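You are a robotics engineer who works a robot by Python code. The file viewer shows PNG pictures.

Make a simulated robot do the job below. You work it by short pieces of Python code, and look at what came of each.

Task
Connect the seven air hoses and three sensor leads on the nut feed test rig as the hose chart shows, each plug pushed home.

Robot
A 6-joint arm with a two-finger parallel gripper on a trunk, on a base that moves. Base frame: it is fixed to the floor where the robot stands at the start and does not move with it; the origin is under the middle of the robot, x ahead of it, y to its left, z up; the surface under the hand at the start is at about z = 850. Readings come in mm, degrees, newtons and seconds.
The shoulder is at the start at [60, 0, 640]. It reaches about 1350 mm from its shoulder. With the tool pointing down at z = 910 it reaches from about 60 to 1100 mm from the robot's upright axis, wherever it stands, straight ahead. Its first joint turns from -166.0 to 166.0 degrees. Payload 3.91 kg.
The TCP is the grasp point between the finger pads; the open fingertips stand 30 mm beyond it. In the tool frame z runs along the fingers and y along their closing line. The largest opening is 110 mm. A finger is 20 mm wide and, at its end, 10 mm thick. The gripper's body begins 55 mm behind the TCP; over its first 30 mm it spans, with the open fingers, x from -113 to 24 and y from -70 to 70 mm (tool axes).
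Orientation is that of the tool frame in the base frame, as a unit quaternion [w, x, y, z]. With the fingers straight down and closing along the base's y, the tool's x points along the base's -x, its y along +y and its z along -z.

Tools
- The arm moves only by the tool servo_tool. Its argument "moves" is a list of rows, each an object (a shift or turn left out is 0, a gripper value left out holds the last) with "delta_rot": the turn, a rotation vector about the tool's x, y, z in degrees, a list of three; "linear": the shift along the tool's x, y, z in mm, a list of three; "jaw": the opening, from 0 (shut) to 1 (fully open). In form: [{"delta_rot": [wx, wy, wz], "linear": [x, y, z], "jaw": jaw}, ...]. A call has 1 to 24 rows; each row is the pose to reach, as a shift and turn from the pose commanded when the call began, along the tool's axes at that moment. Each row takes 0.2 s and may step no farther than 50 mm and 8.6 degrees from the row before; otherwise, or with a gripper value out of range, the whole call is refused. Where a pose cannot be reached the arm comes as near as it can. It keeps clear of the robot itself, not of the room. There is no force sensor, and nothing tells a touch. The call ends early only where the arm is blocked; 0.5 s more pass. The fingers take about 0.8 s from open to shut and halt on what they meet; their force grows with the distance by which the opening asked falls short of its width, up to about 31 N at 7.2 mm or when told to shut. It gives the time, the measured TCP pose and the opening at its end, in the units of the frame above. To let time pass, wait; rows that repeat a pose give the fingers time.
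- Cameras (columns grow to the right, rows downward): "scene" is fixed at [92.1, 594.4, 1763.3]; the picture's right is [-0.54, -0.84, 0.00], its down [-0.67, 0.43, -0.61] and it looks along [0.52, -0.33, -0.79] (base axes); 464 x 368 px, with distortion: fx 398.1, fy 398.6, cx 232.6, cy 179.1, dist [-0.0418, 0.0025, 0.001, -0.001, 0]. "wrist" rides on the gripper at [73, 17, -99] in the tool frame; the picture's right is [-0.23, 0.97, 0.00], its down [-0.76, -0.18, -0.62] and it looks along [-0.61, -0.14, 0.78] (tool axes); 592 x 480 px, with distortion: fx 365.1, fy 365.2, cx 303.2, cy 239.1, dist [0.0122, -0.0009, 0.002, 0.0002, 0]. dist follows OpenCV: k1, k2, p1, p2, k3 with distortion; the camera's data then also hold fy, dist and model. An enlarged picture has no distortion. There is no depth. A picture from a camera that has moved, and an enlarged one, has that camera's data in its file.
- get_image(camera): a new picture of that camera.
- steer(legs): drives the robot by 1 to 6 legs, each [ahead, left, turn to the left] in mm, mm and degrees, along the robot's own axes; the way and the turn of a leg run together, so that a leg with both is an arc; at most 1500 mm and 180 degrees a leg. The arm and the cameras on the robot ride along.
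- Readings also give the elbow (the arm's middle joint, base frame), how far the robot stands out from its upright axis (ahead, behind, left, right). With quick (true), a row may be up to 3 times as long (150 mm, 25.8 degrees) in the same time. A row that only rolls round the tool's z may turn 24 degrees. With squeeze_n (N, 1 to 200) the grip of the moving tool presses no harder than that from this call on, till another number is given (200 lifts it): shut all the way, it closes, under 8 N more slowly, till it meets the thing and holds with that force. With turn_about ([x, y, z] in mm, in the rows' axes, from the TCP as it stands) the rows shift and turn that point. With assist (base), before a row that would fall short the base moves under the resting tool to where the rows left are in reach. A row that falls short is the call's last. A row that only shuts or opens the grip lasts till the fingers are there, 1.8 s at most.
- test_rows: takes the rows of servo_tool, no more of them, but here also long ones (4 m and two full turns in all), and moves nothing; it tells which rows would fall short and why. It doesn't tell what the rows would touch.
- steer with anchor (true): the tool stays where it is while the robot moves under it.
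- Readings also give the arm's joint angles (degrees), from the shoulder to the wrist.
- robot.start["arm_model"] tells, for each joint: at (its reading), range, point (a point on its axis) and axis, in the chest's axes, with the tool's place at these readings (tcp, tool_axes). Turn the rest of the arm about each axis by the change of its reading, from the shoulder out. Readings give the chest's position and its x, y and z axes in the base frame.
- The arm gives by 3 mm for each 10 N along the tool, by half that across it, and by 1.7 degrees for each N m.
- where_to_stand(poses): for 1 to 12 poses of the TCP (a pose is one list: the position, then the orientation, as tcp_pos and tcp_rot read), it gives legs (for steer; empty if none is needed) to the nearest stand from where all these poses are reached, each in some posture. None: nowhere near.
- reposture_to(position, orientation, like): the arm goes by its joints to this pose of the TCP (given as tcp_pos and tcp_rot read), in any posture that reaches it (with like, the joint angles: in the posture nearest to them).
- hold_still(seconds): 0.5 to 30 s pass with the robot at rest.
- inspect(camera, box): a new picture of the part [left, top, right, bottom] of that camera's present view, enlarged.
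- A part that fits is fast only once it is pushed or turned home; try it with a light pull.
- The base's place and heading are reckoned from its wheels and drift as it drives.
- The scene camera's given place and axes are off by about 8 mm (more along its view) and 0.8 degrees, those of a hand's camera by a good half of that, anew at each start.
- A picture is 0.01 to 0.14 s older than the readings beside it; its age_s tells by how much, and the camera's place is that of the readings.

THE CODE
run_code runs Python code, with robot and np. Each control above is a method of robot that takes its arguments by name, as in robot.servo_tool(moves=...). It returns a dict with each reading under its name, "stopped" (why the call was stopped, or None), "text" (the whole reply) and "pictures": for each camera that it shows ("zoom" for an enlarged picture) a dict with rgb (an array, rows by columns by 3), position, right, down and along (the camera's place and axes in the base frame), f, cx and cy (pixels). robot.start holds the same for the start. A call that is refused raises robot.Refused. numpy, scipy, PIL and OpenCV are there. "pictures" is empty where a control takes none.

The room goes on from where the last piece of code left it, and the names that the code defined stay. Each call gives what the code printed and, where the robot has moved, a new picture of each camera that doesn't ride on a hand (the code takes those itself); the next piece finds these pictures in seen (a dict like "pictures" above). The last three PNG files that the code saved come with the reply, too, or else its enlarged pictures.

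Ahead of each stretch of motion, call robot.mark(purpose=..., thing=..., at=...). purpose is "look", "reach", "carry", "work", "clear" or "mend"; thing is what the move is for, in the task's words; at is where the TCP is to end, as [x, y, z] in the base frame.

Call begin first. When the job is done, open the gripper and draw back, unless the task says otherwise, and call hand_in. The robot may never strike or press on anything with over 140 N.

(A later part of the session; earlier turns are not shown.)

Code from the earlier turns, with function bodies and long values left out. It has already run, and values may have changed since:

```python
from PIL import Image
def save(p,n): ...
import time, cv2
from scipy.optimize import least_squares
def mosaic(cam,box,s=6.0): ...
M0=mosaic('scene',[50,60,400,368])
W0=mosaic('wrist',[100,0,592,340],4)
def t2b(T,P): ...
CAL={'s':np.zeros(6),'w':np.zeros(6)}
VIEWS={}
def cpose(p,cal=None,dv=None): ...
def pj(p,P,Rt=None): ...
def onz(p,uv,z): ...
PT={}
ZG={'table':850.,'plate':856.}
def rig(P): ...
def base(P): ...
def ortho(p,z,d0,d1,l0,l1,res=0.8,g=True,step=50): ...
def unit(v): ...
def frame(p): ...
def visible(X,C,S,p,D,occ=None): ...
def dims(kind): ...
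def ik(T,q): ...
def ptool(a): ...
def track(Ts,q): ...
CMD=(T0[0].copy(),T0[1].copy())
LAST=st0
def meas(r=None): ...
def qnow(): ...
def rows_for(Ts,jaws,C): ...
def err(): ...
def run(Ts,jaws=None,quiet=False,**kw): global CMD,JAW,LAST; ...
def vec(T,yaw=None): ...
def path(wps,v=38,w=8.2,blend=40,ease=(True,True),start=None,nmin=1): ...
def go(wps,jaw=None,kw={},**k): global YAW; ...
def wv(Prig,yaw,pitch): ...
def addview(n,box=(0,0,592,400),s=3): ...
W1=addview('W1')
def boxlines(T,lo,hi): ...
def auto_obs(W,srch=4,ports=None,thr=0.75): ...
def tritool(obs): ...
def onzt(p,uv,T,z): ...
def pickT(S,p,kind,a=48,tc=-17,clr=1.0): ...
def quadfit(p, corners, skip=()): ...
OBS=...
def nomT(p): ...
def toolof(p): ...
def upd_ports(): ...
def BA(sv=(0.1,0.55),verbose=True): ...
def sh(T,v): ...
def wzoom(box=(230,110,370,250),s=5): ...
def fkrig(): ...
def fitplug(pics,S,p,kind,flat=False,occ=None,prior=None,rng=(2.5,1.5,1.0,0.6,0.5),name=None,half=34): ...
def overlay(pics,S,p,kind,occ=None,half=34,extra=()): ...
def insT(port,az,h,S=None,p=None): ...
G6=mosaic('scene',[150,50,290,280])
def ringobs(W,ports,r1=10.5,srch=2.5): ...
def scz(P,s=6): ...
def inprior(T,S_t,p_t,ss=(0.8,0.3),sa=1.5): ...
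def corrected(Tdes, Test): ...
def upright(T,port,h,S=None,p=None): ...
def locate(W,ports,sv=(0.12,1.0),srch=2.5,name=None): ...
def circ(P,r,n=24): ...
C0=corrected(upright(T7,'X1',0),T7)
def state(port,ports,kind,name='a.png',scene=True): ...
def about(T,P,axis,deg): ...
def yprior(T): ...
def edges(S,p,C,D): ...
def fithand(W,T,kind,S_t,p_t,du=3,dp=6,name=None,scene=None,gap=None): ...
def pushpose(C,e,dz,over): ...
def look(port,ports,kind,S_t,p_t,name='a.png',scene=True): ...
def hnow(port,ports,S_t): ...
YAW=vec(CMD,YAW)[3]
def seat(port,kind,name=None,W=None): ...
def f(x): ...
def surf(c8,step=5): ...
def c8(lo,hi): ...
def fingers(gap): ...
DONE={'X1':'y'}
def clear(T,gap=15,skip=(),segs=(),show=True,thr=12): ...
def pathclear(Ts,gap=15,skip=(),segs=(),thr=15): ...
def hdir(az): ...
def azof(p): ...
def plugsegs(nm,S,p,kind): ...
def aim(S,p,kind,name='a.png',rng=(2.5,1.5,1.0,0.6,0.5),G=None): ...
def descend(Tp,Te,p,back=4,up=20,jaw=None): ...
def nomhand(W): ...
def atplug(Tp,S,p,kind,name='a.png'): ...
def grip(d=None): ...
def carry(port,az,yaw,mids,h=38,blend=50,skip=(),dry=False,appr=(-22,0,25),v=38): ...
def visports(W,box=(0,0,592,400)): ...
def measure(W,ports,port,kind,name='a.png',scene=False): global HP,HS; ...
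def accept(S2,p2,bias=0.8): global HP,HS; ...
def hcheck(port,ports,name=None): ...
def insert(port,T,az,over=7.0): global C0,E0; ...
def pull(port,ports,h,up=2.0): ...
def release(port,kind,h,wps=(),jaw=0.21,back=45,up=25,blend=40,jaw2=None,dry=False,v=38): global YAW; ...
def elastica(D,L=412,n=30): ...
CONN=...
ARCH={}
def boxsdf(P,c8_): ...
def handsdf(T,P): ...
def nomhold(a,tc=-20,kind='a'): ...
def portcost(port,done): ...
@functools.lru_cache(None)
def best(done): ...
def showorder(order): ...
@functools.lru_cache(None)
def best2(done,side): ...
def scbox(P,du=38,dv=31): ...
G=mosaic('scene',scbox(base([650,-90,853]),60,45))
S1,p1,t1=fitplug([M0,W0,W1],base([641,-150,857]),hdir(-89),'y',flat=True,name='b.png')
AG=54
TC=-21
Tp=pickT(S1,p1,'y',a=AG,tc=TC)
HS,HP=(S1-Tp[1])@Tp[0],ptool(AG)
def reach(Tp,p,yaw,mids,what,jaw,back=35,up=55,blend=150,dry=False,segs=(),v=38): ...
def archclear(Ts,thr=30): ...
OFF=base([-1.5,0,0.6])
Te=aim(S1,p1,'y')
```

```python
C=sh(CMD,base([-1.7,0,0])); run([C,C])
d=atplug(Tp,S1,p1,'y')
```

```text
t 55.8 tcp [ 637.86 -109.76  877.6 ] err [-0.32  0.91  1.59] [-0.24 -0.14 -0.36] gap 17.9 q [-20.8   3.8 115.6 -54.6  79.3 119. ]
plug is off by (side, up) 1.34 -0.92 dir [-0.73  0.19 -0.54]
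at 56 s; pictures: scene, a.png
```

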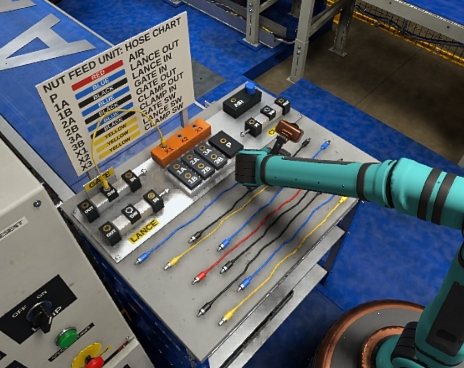

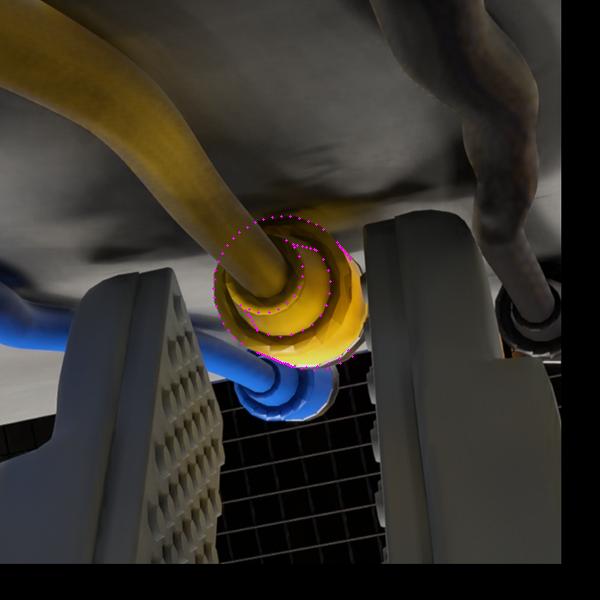

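```python
run([sh(CMD,[0,0,-0.3])],[0.0])
robot.mark(purpose='carry',thing='yellow sensor lead plug to X2',at=[float(x) for x in insT('X2',-57,0)[1]])
c=vec(CMD,YAW)
carry('X2',-57,-110,[c+[0,0,60,0,0,10],wv([790,-50,1005],-92,0)])
W=mosaic('wrist',[0,0,592,360],3); save(W,'b.png'); print(visports(W))
```

```text
t 56.3 tcp [ 638.13 -109.93  877.4 ] err [-0.05  0.74  1.69] [-0.24 -0.14 -0.36] gap 11.6 q [-20.8   3.9 115.5 -54.7  79.3 119. ]
14 rows {} joint margin [144.  86.  33. 112.  30.  56.] min|J5| 66.0 max step [1. 2. 5. 8. 5. 6.]
t 59.9 tcp [926.22  35.68 974.4 ] err [-0.62  0.47 -0.57] [-0.35 -0.01 -0.15] gap 11.8 q [-10.3  20.5  77.7  33.6  65.9 109.8]
{'1A': 10.3, '2A': 10.3, '1B': 10.3, '2B': 10.3}
at 60 s; pictures: scene, b.png
```

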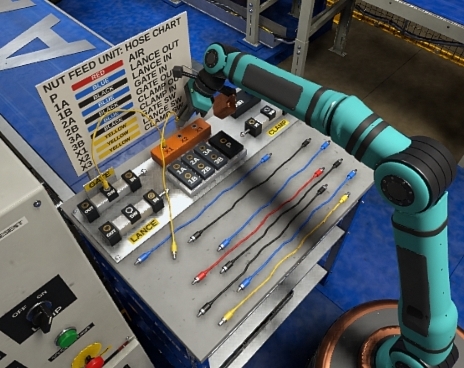

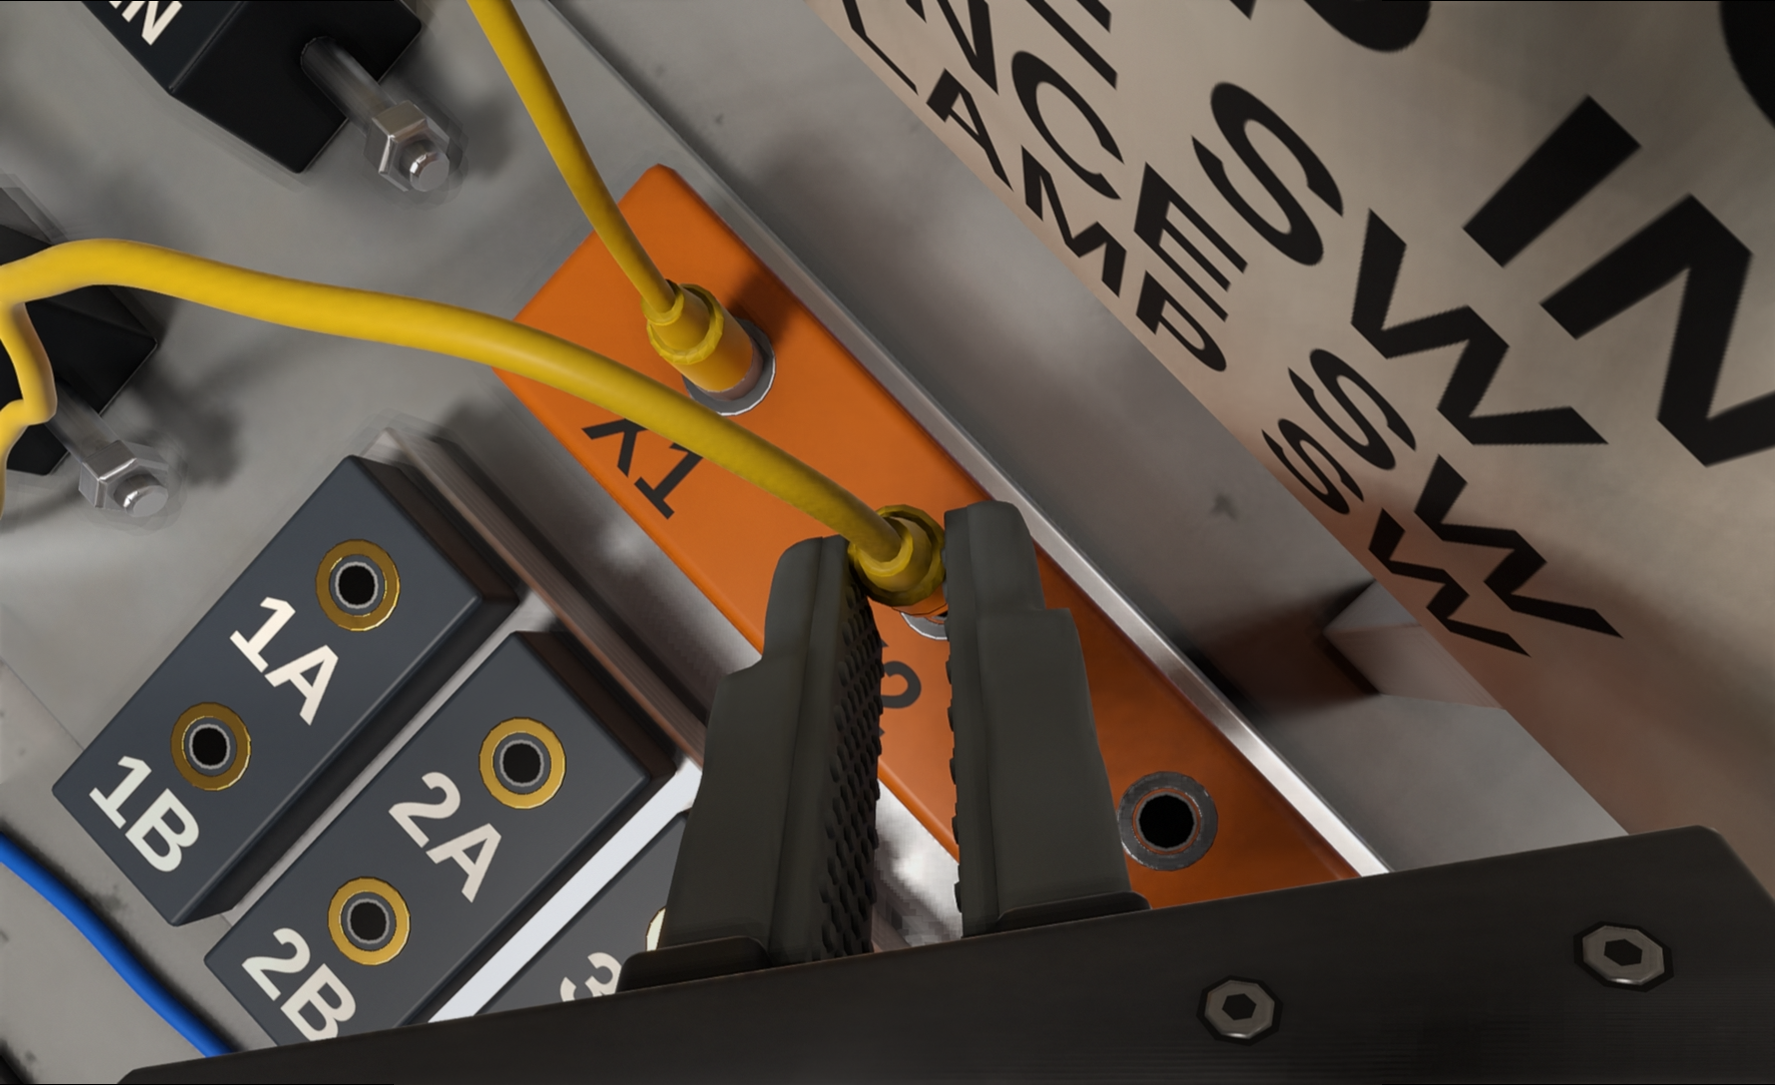

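```python
PP={'1A':10.3,'2A':10.3,'1B':10.3,'2B':10.3,'X3':8}
ob=locate(W,PP)
VIEWS['W8']=W
for k,uv,c in ob: OBS.append((k,W,uv,0.5))
BA()
T,S2,p2,Wz=measure(W,PP,'X2','y',scene=True)
print('chart edge',[rig(onz(W,uv,z)) for uv in ((1230,410),(1620,825)) for z in (915,925,935)], 'post',rig(onz(W,(1380,693),850)))
```

```text
dv [ 0.05  0.05  0.05 -0.13  1.16  1.32] {'1A': (6.3, 0.02), '2A': (6.8, 0.01), '1B': (5.6, 0.05), '2B': (6.9, 0.1), 'X3': (4.2, 0.04)}
scene [ 0.67 -0.31 -0.74  3.   -0.42  8.8 ] wrist [ 0.13 -0.28  0.2   0.56 -0.49 -6.71] {'table': 849.91, 'plate': 858.07, 'air': 897.91, 'sw': 903.8}
W0 [-0.06  0.01 -0.    0.14 -0.31 -0.34]
W1 [ 0.05  0.02  0.02 -0.4   0.5   0.06]
W2 [ 0.05 -0.01  0.07  0.49 -0.08 -0.92]
W5 [-0.01  0.04  0.03 -0.27  0.58  0.05]
W6 [-0.   -0.04 -0.08  0.54 -1.13  0.38]
W8 [ 0.08  0.05 -0.   -0.04  0.55  0.78]
rms 0.4156529197352886 [('cl2', 'wrist', 1.2), ('cq3', 'wrist', 1.0), ('cq0', 'wrist', 0.9), ('cq2', 'wrist', 0.7), ('cq2', 'scene', 0.7), ('1A', 'scene', 0.7)] dist [-0.05 -0.05 -0.06 -0.11 -0.15]
dv [ 0.05  0.03  0.01 -0.09  0.68  0.86] {'1A': (6.3, 0.02), '2A': (6.8, 0.01), '1B': (5.6, 0.02), '2B': (6.9, 0.03), 'X3': (4.2, 0.01)}
off [-1.35 -0.62  1.4 ] [-0.43 -0.23 -0.15] nominal a 54.0 [-6.95 -0.   43.64]
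grid a 52.5 u 0.55 y 0.0 score 2.57 (alt a 56.2: 2.27) -> a 53.0 S [-6.82  0.01 43.99] side -0.1
tip rel port: nominal [ 0.37 -0.61 26.99] fit [ 0.42 -0.51 26.78] tilt [-0.44 -1.21]
chart edge [array([991.38,  37.43, 915.  ]), array([988.84,  36.93, 925.  ]), array([986.29,  36.43, 935.  ]), array([988.78, -55.06, 915.  ]), array([986.37, -50.72, 925.  ]), array([983.97, -46.38, 935.  ])] post [988.05 -27.67 850.  ]
at 60 s; pictures: a.png
```

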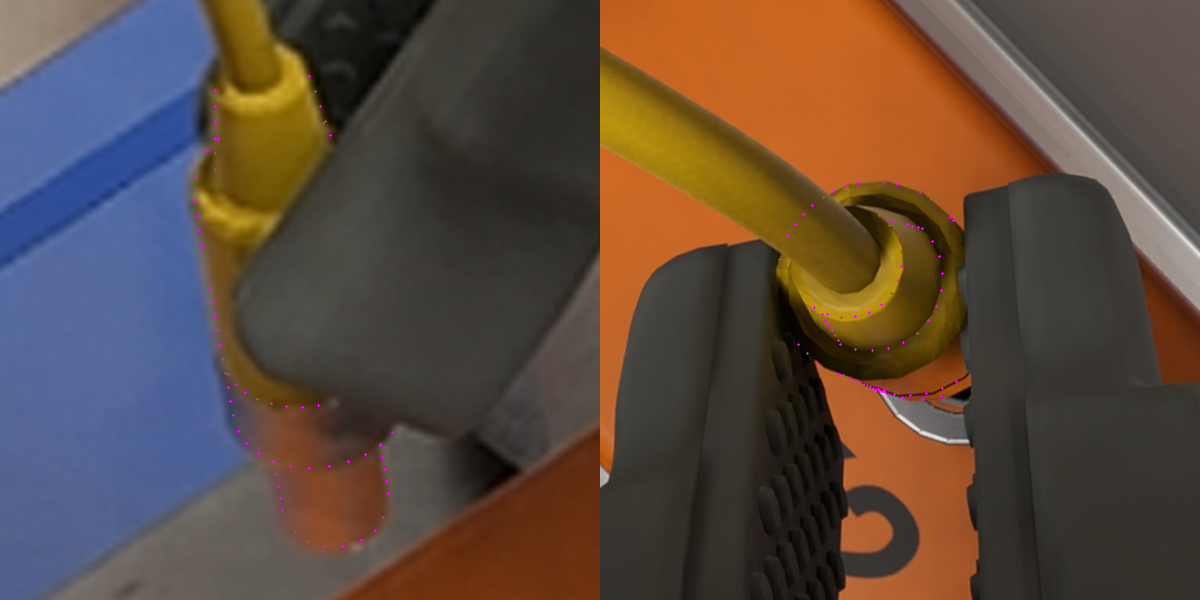

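```python
accept(S2,p2,0.6)
c=clear(upright(T,'X2',0),14,thr=9); assert min(c.values())>3
insert('X2',T,-57)
PP={'1A':10.3,'2A':10.3,'1B':10.3,'X3':10}
W,T,h=hcheck('X2',PP)
Gz=scz(PT['X2']+[0,0,20]); Image.fromarray(overlay([Gz],t2b(T,HS),T[0]@HP,'y',(T,13),24,extra=[circ(PT['X2'],9.5)])).save('a.png')
```

```text
{('copper', 'Pblk'): 4.1, ('fing', 'X'): 9.0}
{('copper', 'Pblk'): 3.3}
t 61.9 tcp [925.71  35.71 936.2 ] err [-1.64 -0.81  7.24] [ 0.06 -0.27 -0.34] gap 11.8 q [-10.   20.9  81.6  36.3  62.6 106.6]
dv [-0.02 -0.02  0.02  0.35 -0.61 -0.3 ] {'1A': (5.9, 0.01), '2A': (7.4, 0.02), '1B': (6.2, 0.0), 'X3': (4.6, 0.0)}
  h [-0.24 -0.14 -0.03] defl [-2.73 -2.68  8.18] [ 0.07 -0.39 -0.15]
at 62 s; pictures: scene, w.png, a.png
```

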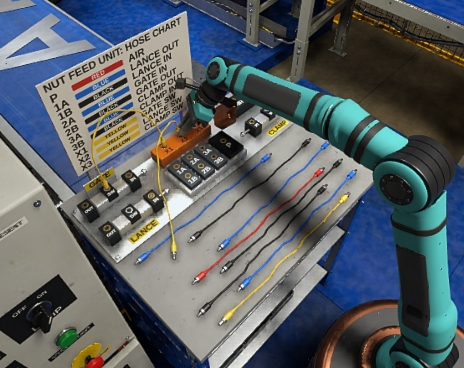

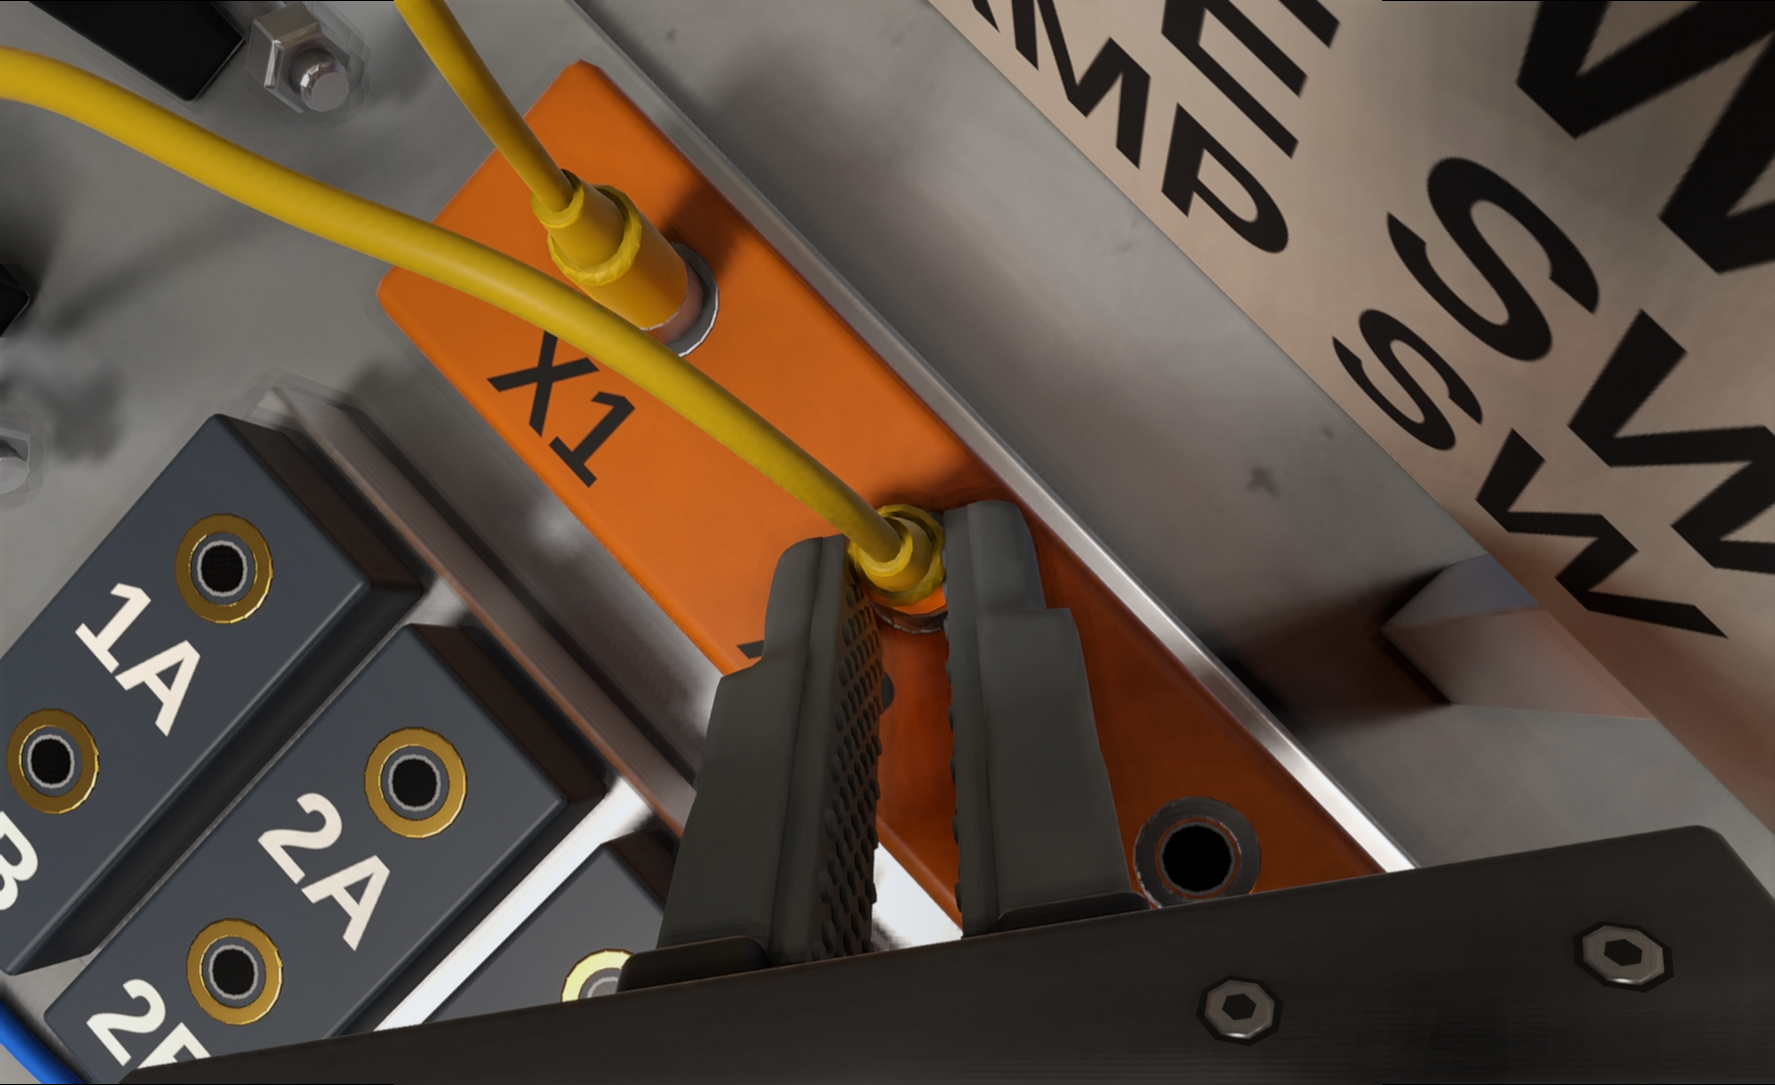

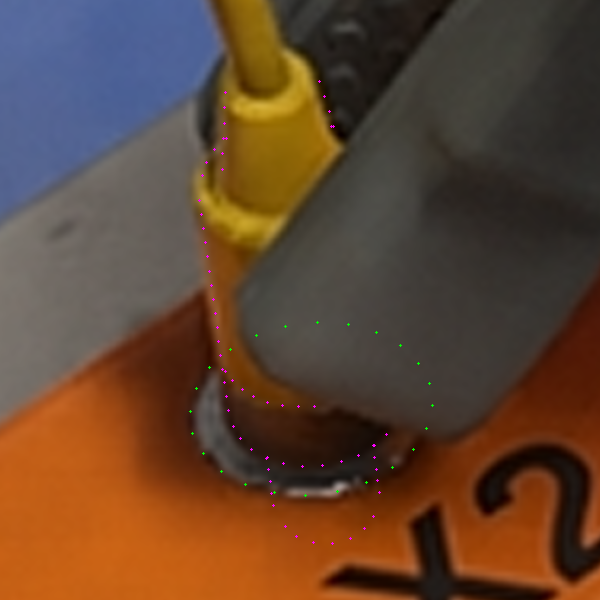

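```python
W,T,h2=pull('X2',PP,h[2])
G9=mosaic('scene',scbox(base([720,240,857]),62,62))
Image.fromarray(ortho(G9,857,600,860,120,400,0.25,step=20)).save('a.png')
```

```text
t 62.7 tcp [925.96  35.85 936.4 ] err [-0.08  1.37 -1.53] [-0.03  0.16 -0.13] gap 11.8 q [-10.   20.9  81.4  35.9  63.  106.8]
dv [ 0.02 -0.05  0.    1.44  0.62 -0.16] {'1A': (5.4, 0.01), '2A': (7.5, 0.01), '1B': (6.4, 0.01), 'X3': (4.7, 0.01)}
  h [-0.22 -0.11 -0.04] defl [-1.21 -0.54 -0.71] [-0.05 -0.16 -0.1 ]
at 63 s; pictures: scene, w.png, a.png
```

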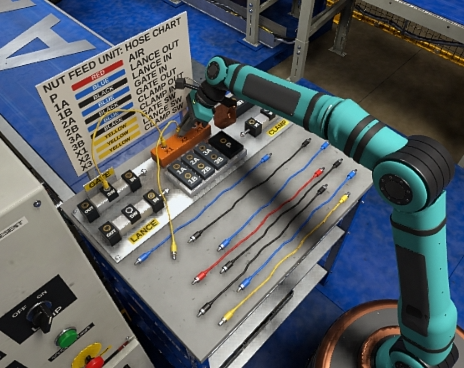

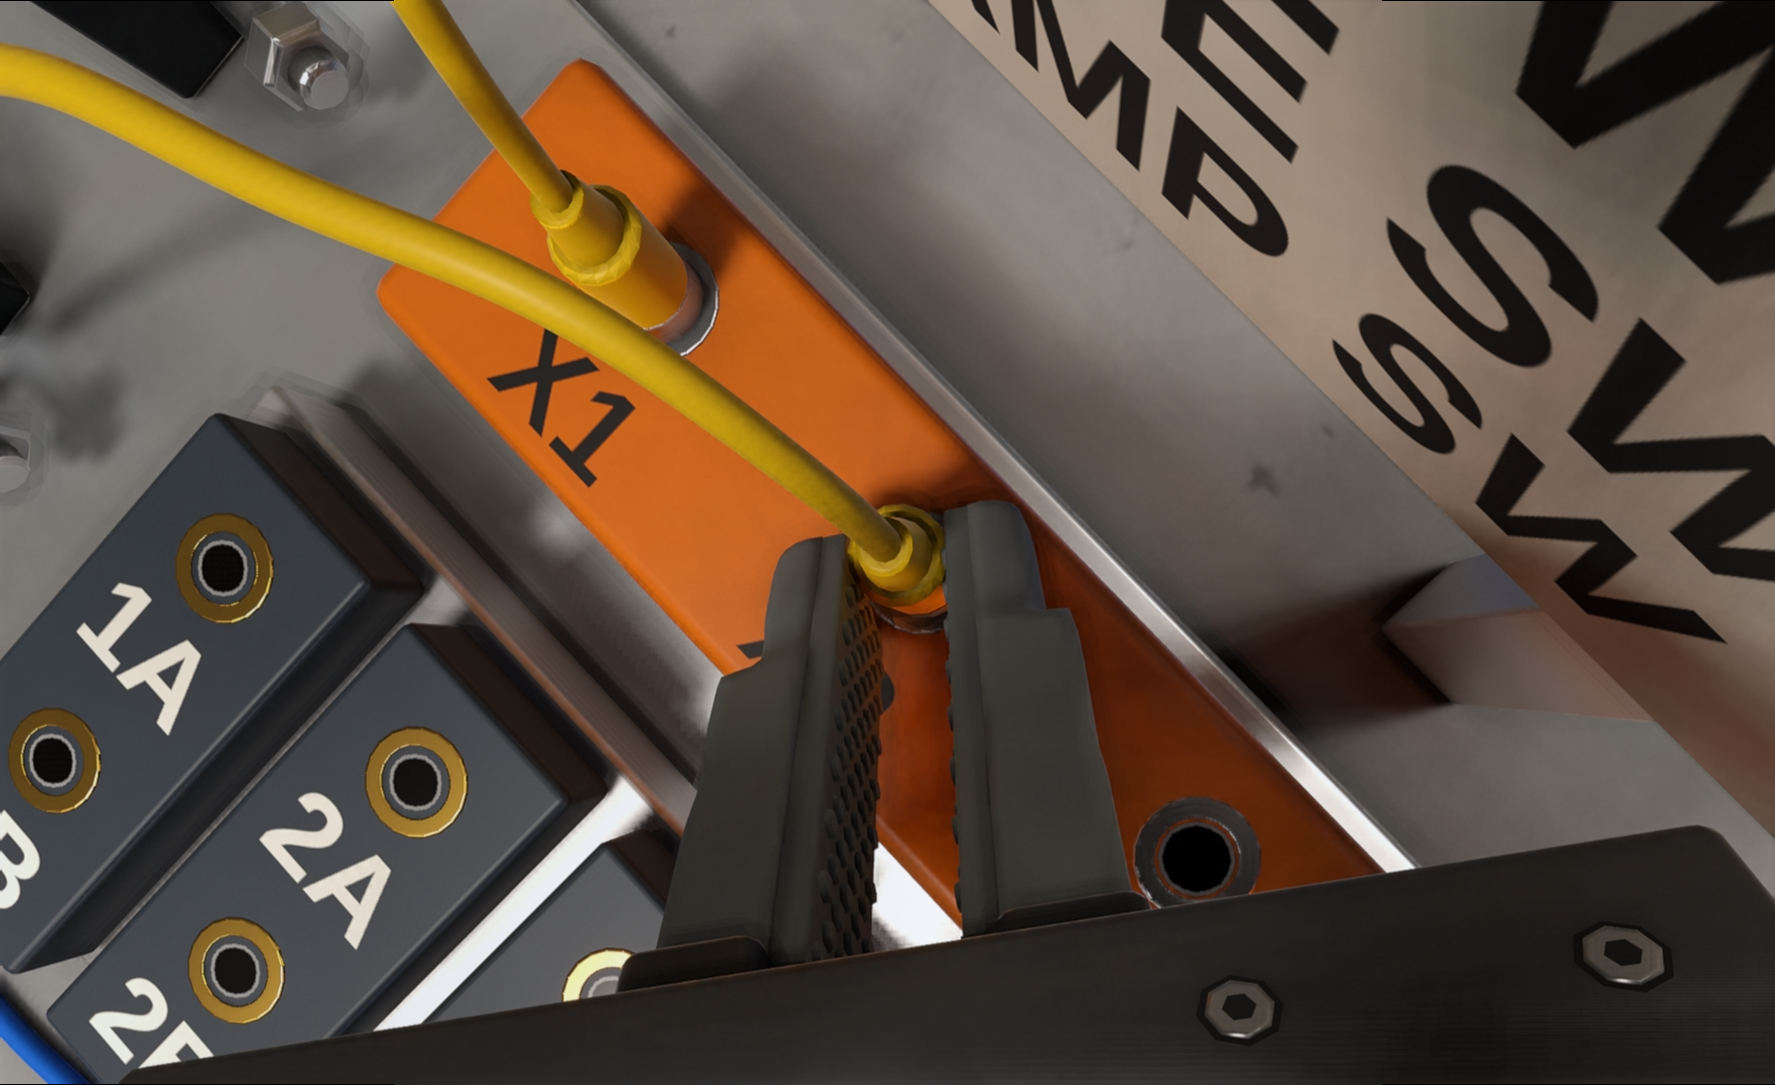

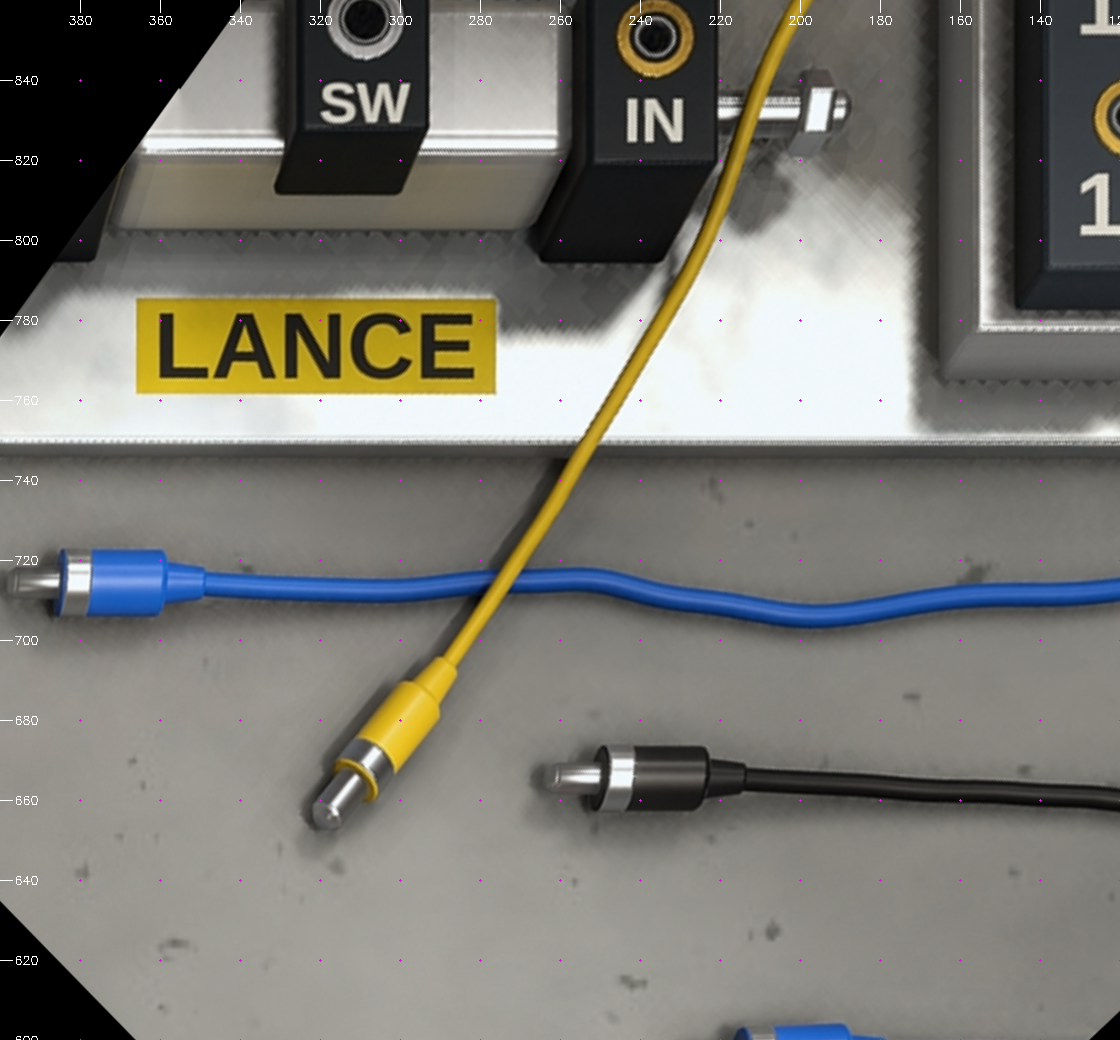

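```python
def findplug(G,d,l,az,kind,name='a.png',z=None):
    pics=G if isinstance(G,list) else [G]
    S,p,t_=fitplug(pics,base([d,l,857]),hdir(az),kind,flat=True,rng=(3.5,2.5,1.5,1.0,0.6,0.5),name=name); print('plug',rig(S),'az %.1f'%azof(p)); return S,p
S1,p1=findplug(G9,665,311,37,'y')
for a in (44,47,50):
    Tp=pickT(S1,p1,'y',a=a,tc=-18); print(a,ik(Tp,np.array([-28,20,93,40,94,-127.])),rig(t2b(Tp,[80,19,-112])),end=' '); clear(Tp,22,thr=20)
```

```text
plug [664.97 311.68 856.61] az 39.4
44 [ -30.09   19.86   91.35   35.21   96.04 -129.29] [782.   191.04 904.43] {('fing', 'table'): 0.8, ('cam', 'valves'): 14.9, ('cam', 'lrod'): 15.3}
47 [ -29.55   20.57   91.21   37.25   97.78 -129.77] [784.   189.39 896.56] {('fing', 'table'): 0.8, ('cam', 'lrod'): 11.6, ('cam', 'mbase'): 12.3, ('cam', 'valves'): 13.4, ('body', 'lance'): 18.2}
50 [ -29.03   21.28   91.12   39.26   99.51 -130.19] [785.69 188.01 888.56] {('fing', 'table'): 0.8, ('cam', 'mbase'): 4.6, ('cam', 'lrod'): 8.0, ('cam', 'valves'): 12.2, ('body', 'lance'): 13.3, ('cam', 'plate'): 14.2}
at 63 s; pictures: a.png
```

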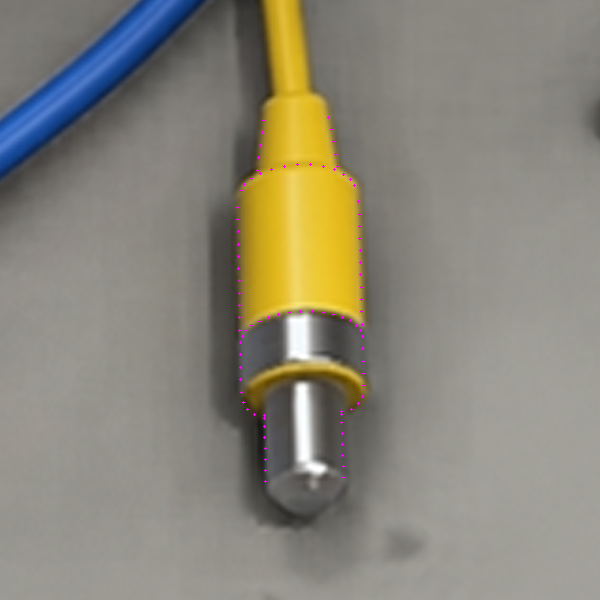

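```python
def fitjoint(G,Wz,S,p,kind,occ,rng=(2.5,1.5,1.0,0.6,0.5,0.4),name=None,rest=True,sw=0.8):
    """plug pose from scene and wrist pictures, the wrist camera's place being free a little"""
    D=dims(kind); S=np.array(S,float); p=unit(p); pics=[G,Wz]; ims=[]; dv0=Wz['dv'].copy()
    for pic in pics:
        k=pic['f']/np.linalg.norm(cpose(pic)[1]-S); c=pj(pic,S).astype(int); h=int(k*70); o=np.maximum(c-h,0)
        ims.append((cv2.GaussianBlur(pic['rgb'][o[1]:c[1]+h,o[0]:c[0]+h].astype(np.float32),(0,0),max(0.7,0.1*k)),o,k))
    for rg in rng:
        data=[]
        for pic,(im,o,k) in zip(pics,ims):
            C=cpose(pic)[1]; E=edges(S,p,C,D); t=np.array([e[0] for e in E]); rv=np.array([e[1] for e in E]); tg=np.array([e[2] for e in E]); w=np.array([e[3] for e in E])
            X=S+t[:,None]*p+rv; ok=visible(X,C,S,p,D,occ if pic is Wz else None); t,rv,tg,w,X=t[ok],rv[ok],tg[ok],w[ok],X[ok]
            q=pj(pic,X); tq=pj(pic,X+tg*0.1)-q; tq/=np.linalg.norm(tq,axis=1,keepdims=True); n=np.stack([-tq[:,1],tq[:,0]],1)
            R_=max(rg*k,1.5); ss=np.linspace(-R_,R_,41); pr=0
            for j in (-0.3,0,0.3):
                Q=q[:,None]+ss[None,:,None]*n[:,None]+j*k*tq[:,None]-o
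                pr=pr+cv2.remap(im,Q[...,0].astype(np.float32),Q[...,1].astype(np.float32),cv2.INTER_LINEAR)/3
            g=np.linalg.norm(np.gradient(np.sqrt(pr+10),ss,axis=1),axis=2); g=cv2.GaussianBlur(g.astype(np.float32),(5,1),1.0)
            gi=(g*np.exp(-0.5*(ss/R_)**2)).argmax(1); gm=g[np.arange(len(g)),gi]*max(1,0.2*k)
            data.append((t,rv,q+ss[gi][:,None]*n,n,w*np.clip(gm/0.8,0,1)*((gi>0)&(gi<40)),k))
        a,b=frame(p); dvc=Wz['dv'].copy()
        def f(x):
            S_=S+x[:3]; p_=unit(p+a*x[3]/30+b*x[4]/30); dv=dvc+np.r_[0,0,0,x[5:]]; r=[x*1e-2,(dv-dv0)[3:]/sw*3]
            for pic,(t,rv,q,n,w,k) in zip(pics,data):
                rv=rv-(rv@p_)[:,None]*p_
                e=((pj(pic,S_+t[:,None]*p_+rv,cpose(pic,None,dv) if pic is Wz else None)-q)*n).sum(1)/k/(0.2 if pic is Wz else 0.3)
                r.append(w*np.sign(e)*1.5*np.sqrt(np.log1p((e/1.5)**2)))
            if rest: r.append([(min(S_[2],(S_-25*p_)[2])-D['rb']-ZG['table'])/0.05])
            return np.concatenate(r)
        x=least_squares(f,np.zeros(8)).x; S=S+x[:3]; p=unit(p+a*x[3]/30+b*x[4]/30); Wz['dv']=dvc+np.r_[0,0,0,x[5:]]
    if name: Image.fromarray(overlay(pics,S,p,kind,None,30)).save(name)
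    return S,p,(Wz['dv']-dv0)[3:]
def aim2(G,S,p,kind,name='a.png',rest=True,rng=(2.5,1.5,1.0,0.6,0.5,0.4)):
    W=robot.get_image(camera='wrist')['pictures']['wrist']; W['cam']='wrist'; uv=pj(W,S-12*p); save(W,'w.png')
    uv=np.clip(uv,[60,50],[530,430]); Wz=wzoom((uv[0]-59,uv[1]-48,uv[0]+59,uv[1]+48),5)
    Tc=nomhand(Wz); tm=(Tc[1]+meas()[1]+2*(CMD[1]+OFF))/4; Wz['dv']=np.concatenate([np.zeros(3),tm-Tc[1]]); T=toolof(Wz)
    S2,p2,dv=fitjoint(G,Wz,S,p,kind,(T,LAST['finger_gap']),name=name,rest=rest,rng=rng); Te=toolof(Wz)
    print('plug',rig(S2),'az %.1f pitch %.1f'%(azof(p2),np.degrees(np.arcsin(p2[2]))),'cam shift',rig(dv),'off',rig(Te[1]-CMD[1])); return Te,S2,p2,Wz
def release_reach(port,kind,h,Tp,p,yaw,mids,what,jaw2,back=35,up=55,blend=120,dry=False,jaw=0.21,rb=45,ru=25):
    global YAW
    pre=vec(Tp,yaw); pre[:3]+=-back*p+[0,0,up]-OFF
    Cz=pushpose(C0,E0,-h,0); b=-Cz[0][:,2]; y0=vec(Cz,YAW); w1=y0.copy(); w1[:3]+=b*rb+[0,0,ru]
    Ts,V=path([w1]+list(mids)+[pre],start=y0,blend=[25]+[blend]*len(mids))
    pathclear(Ts,jaw*110,skip=(port,)); DONE[port]=kind; archclear(Ts[3:]); del DONE[port]
    if dry: print(np.hstack([rig(V[:,:3]),V[:,3:]])[::3].round()); return
    Ts=[Cz,Cz,sh(Cz,b*5+[0,0,1.5])]+Ts; js=[0.0]+[jaw]*7+[jaw2]*(len(Ts)-8)
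    n=min(len(Ts),max(9,len(Ts)-24)) if len(Ts)>24 else 9
    robot.mark(purpose='clear',thing='plug in '+port,at=[float(x) for x in Ts[n-1][1]])
    run(Ts[:n],js[:n],quiet=True); DONE[port]=kind
    robot.mark(purpose='reach',thing=what,at=[float(x) for x in Tp[1]])
    run(Ts[n:],js[n:]); YAW=V[-1][3]
AG=46; TC=-18; Tp=pickT(S1,p1,'y',a=AG,tc=TC)
release_reach('X2','y',h2[2],Tp,p1,150,[wv([790,20,1060],-85,10),wv([690,170,1040],60,-10)],'free plug of the X2 sensor lead (for LANCE SW)',0.21)
Te,S1,p1,Wz=aim2(G9,S1,p1,'y')
```

```text
38 rows {} joint margin [136.  87.  53. 127.  12.  45.] min|J5| 64.0 max step [1. 3. 2. 5. 6. 9.]
arches {}
t 72.2 tcp [718.11 267.39 934.6 ] err [-0.64 -1.38  1.26] [-0.32 -0.1  -0.46] gap 23.0 q [ -27.7   20.5   84.5   36.1  103.2 -127. ]
plug [664.84 311.61 856.64] az 38.9 pitch -1.3 cam shift [ 0.09 -0.3  -0.8 ] off [-1.2  -0.21  0.62]
at 72 s; pictures: scene, w.png, a.png
```

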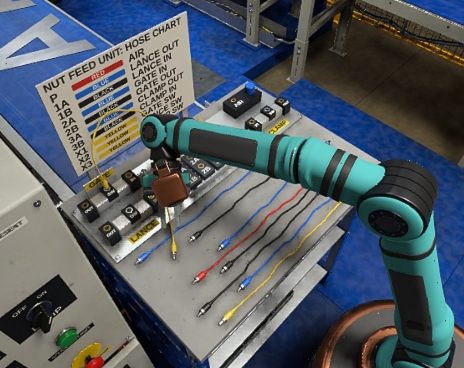

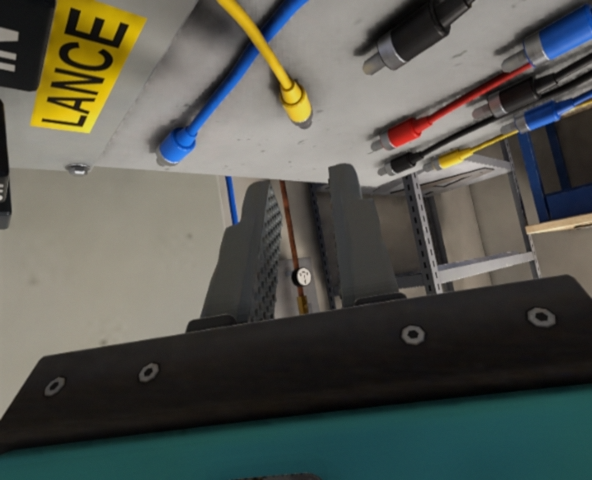

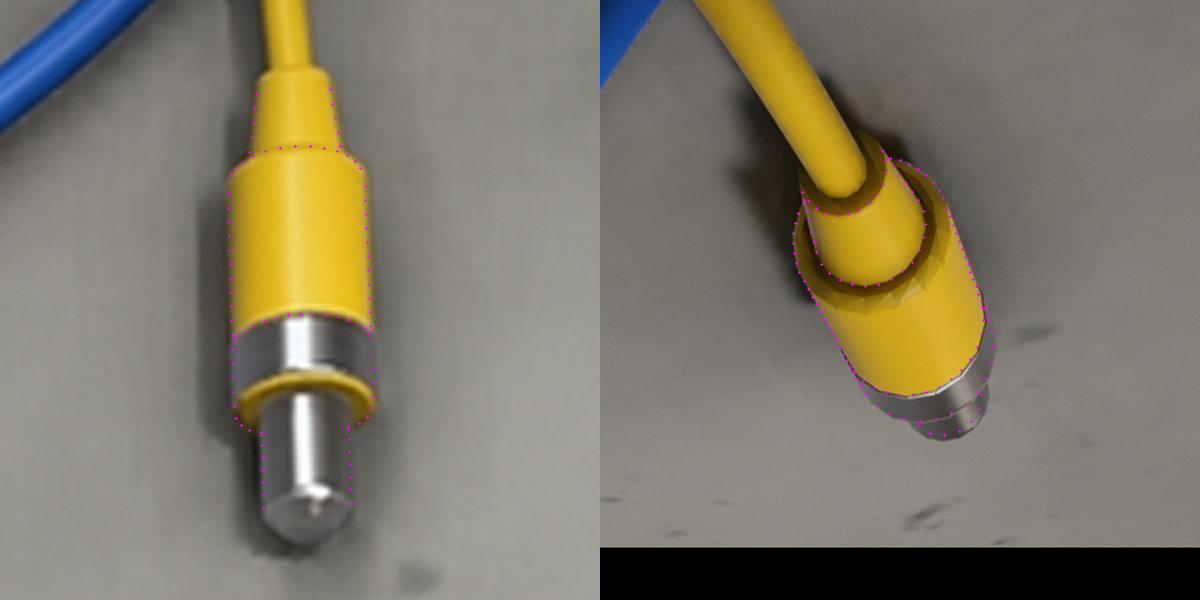

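```python
p1=unit([p1[0],p1[1],0]); Tp=pickT(S1,p1,'y',a=AG,tc=TC); HS,HP=(S1-Tp[1])@Tp[0],p1@Tp[0]
descend(Tp,Te,p1); d=atplug(Tp,S1,p1,'y')
for az in (0,10,20): print(az,end=' '); clear(insT('LSW',az,0),22,thr=20)
```

```text
t 73.8 tcp [691.97 291.75 878.3 ] err [ 0.55  0.43 -0.05] [-0.11  0.   -0.38] gap 23.0 q [ -29.7   20.1   91.3   36.7   97.3 -129.9]
plug is off by (side, up) 0.37 1.01 dir [ 0.92 -0.1   0.87]
0 {('fing', 'lsw'): 3.7, ('fing', 'lance'): 9.6}
10 {('fing', 'lsw'): 3.7, ('fing', 'lance'): 9.6}
20 {('fing', 'lsw'): 3.7, ('fing', 'lance'): 9.6}
at 74 s; pictures: scene, a.png
```

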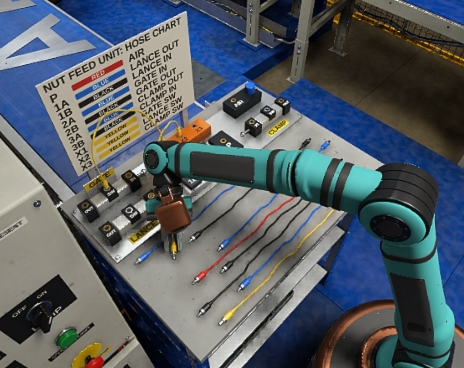

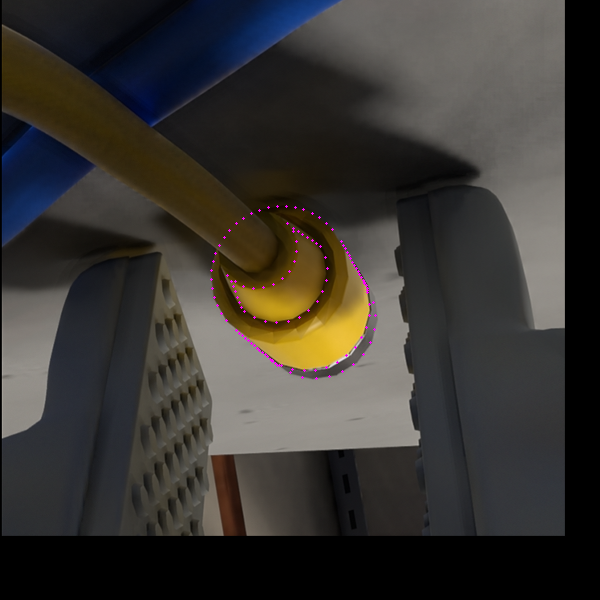

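```python
run([sh(CMD,[d[0],d[1],0.4])],[0.0])
robot.mark(purpose='carry',thing='sensor lead plug to LANCE SW',at=[float(x) for x in insT('LSW',12,0)[1]])
c=vec(CMD,YAW)
carry('LSW',12,180,[c+[0,0,65,0,0,12],wv([740,315,1005],168,5)])
W=mosaic('wrist',[0,0,592,360],3); save(W,'b.png'); PP=visports(W); print(PP)
```

```text
t 74.5 tcp [692.17 291.29 878.6 ] err [ 1.    0.25 -0.15] [-0.24 -0.1   0.03] gap 12.0 q [ -29.7   20.2   91.1   36.4   97.7 -130.2]
14 rows {} joint margin [118.  95.  55. 124.  18.  43.] min|J5| 48.0 max step [2. 2. 3. 7. 7. 4.]
t 77.8 tcp [802.69 328.12 975.1 ] err [0.18 2.14 1.26] [-0.14 -0.13 -0.03] gap 12.0 q [ -45.5   11.6   92.3  -40.2   48.6 -116.5]
{'GOUT': 10.3, 'LOUT': 10.3, 'LIN': 10.3}
at 78 s; pictures: scene, b.png
```

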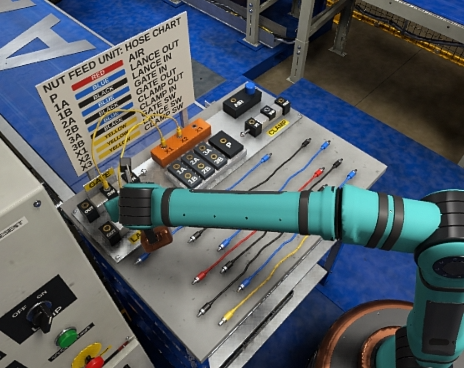

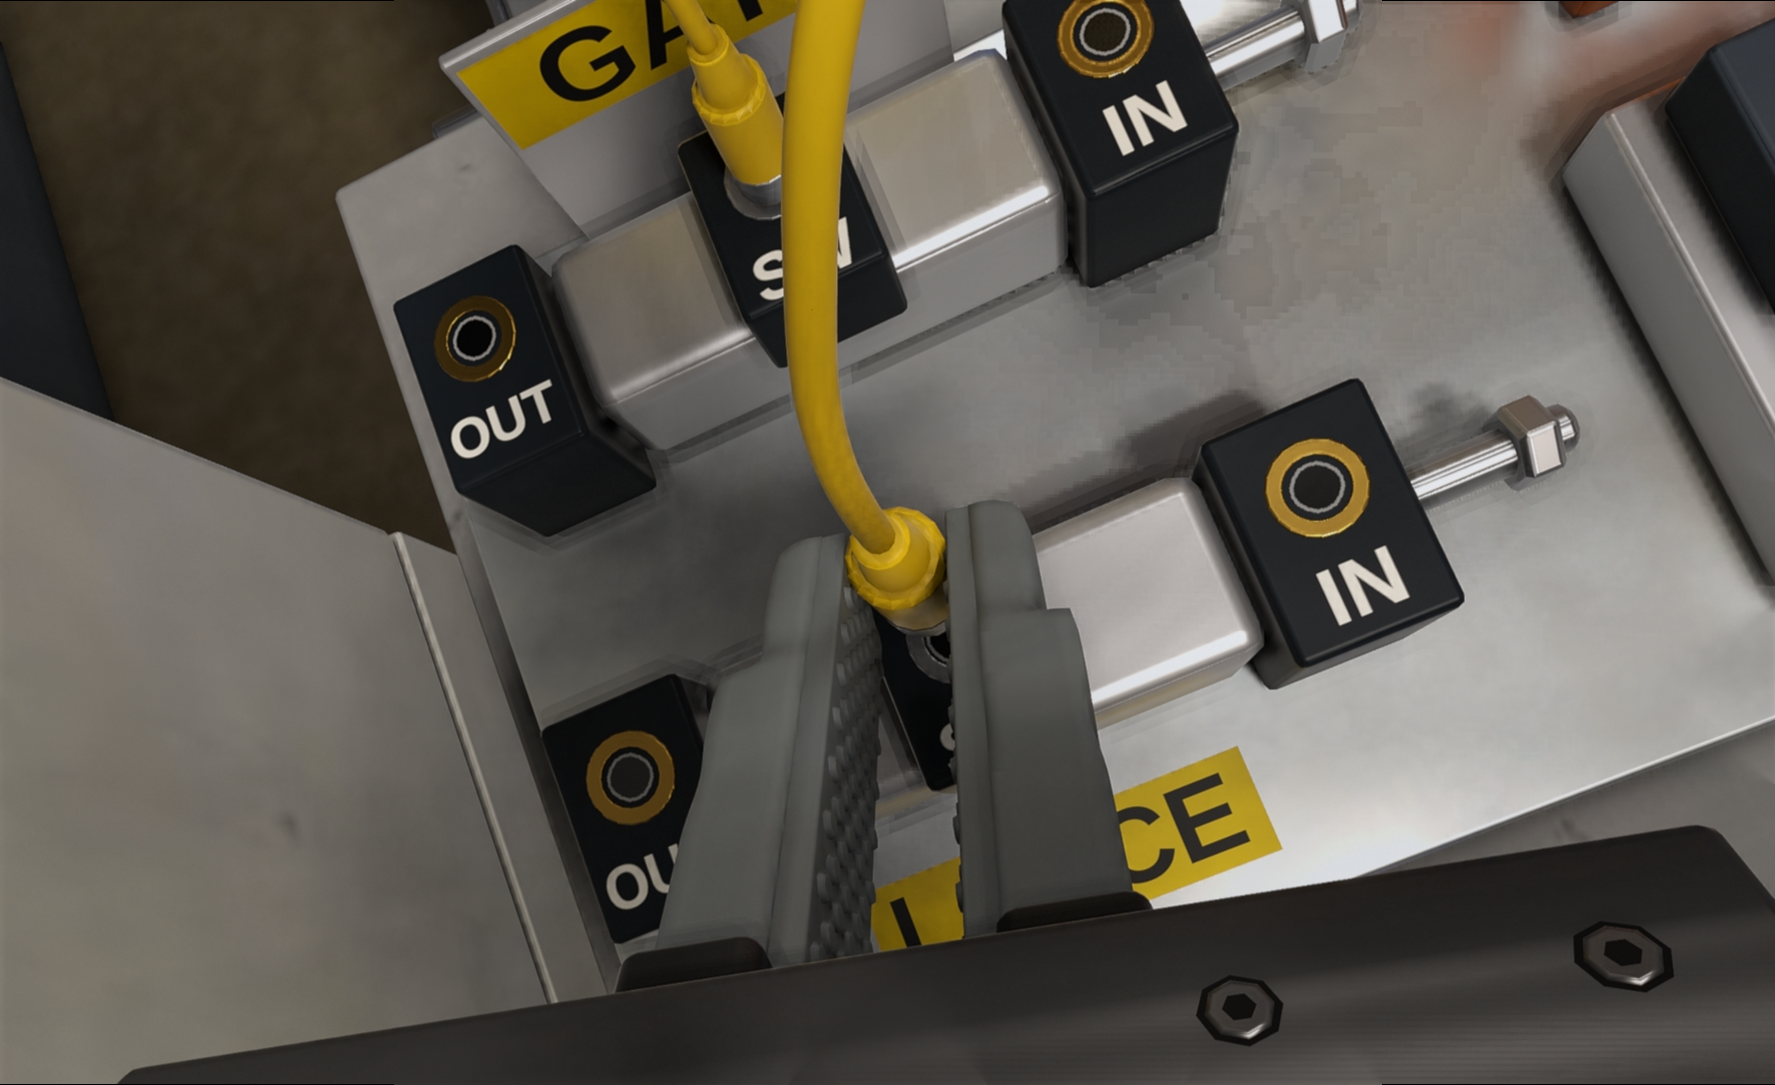

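```python
ob=locate(W,PP); VIEWS['W9']=W
for k,uv,c in ob: OBS.append((k,W,uv,0.5))
BA(verbose=False); print(CAL,ZG)
T,S2,p2,Wz=measure(W,PP,'LSW','y')
```

```text
dv [-0.04 -0.05 -0.04  0.39 -1.36 -0.16] {'GOUT': (5.2, 0.04), 'LOUT': (2.0, 0.04), 'LIN': (4.6, 0.01)}
{'s': array([ 0.66, -0.31, -0.77,  2.9 , -0.4 ,  7.78]), 'w': array([ 0.15, -0.25,  0.19,  0.48, -0.44, -6.78])} {'table': np.float64(849.7477545349171), 'plate': np.float64(857.9322379101), 'air': np.float64(897.7958306485702), 'sw': np.float64(903.6876150218702)}
dv [-0.04 -0.02 -0.02  0.25 -0.8  -0.12] {'GOUT': (5.2, 0.01), 'LOUT': (2.0, 0.01), 'LIN': (4.6, 0.0)}
off [-1.61  1.33  1.93] [-0.43 -0.15  0.  ] nominal a 46.0 [-6.6  -0.   38.99]
grid a 47.5 u -0.80 y 0.3 score 2.58 (alt a 44.5: 2.22) -> a 47.5 S [-6.99  0.29 38.95] side 0.0
tip rel port: nominal [ 0.07  0.43 27.54] fit [ 0.03  0.13 27.31] tilt [ 1.65 -0.77]
at 78 s; pictures: a.png
```

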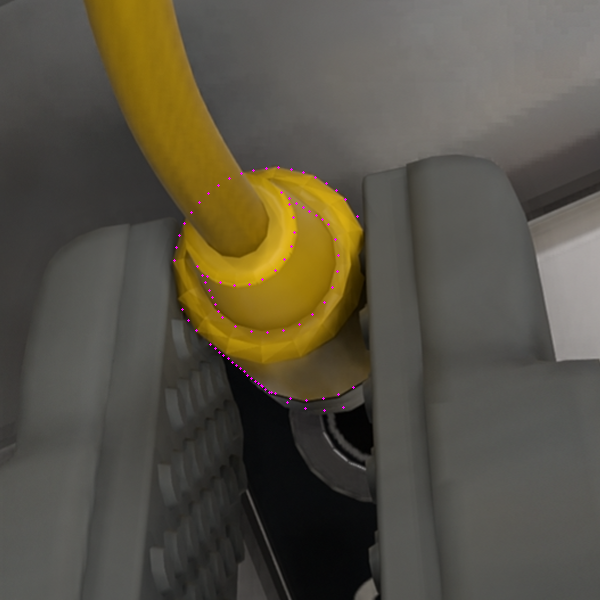

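```python
accept(S2,p2,0.4)
insert('LSW',T,12)
PP={'LOUT':10.3,'LIN':10.3,'GOUT':10.3}
W,T,h=hcheck('LSW',PP)
if h[2]<1.8 and np.linalg.norm(h[:2])<1.2: W,T,h2=pull('LSW',PP,h[2])
```

```text
{('fing', 'lsw'): 3.1}
t 79.6 tcp [803.5  325.14 938.4 ] err [-2.36  0.33 10.05] [-0.22 -0.97  0.03] gap 12.0 q [ -45.1   12.5   94.8  -40.1   46.  -114.9]
dv [-0.06  0.02 -0.    0.49 -0.4  -0.5 ] {'LOUT': (2.0, 0.02), 'LIN': (5.6, 0.01), 'GOUT': (5.9, 0.03)}
  h [-0.44 -0.17  1.69] defl [-4.43  1.51 10.3 ] [-0.43 -1.03  0.14]
t 80.3 tcp [803.98 325.02 938.7 ] err [ 0.5  -0.29 -0.34] [-0.1  -0.25  0.14] gap 12.0 q [ -45.    12.4   94.5  -38.9   46.4 -116. ]
dv [ 0.05 -0.12  0.    0.26 -0.53  1.24] {'LOUT': (1.8, 0.05), 'LIN': (7.5, 0.01), 'GOUT': (5.3, 0.06)}
  h [-0.33 -0.27  1.76] defl [-1.57  0.78 -0.06] [-0.26 -0.38  0.21]
at 80 s; pictures: scene, w.png
```

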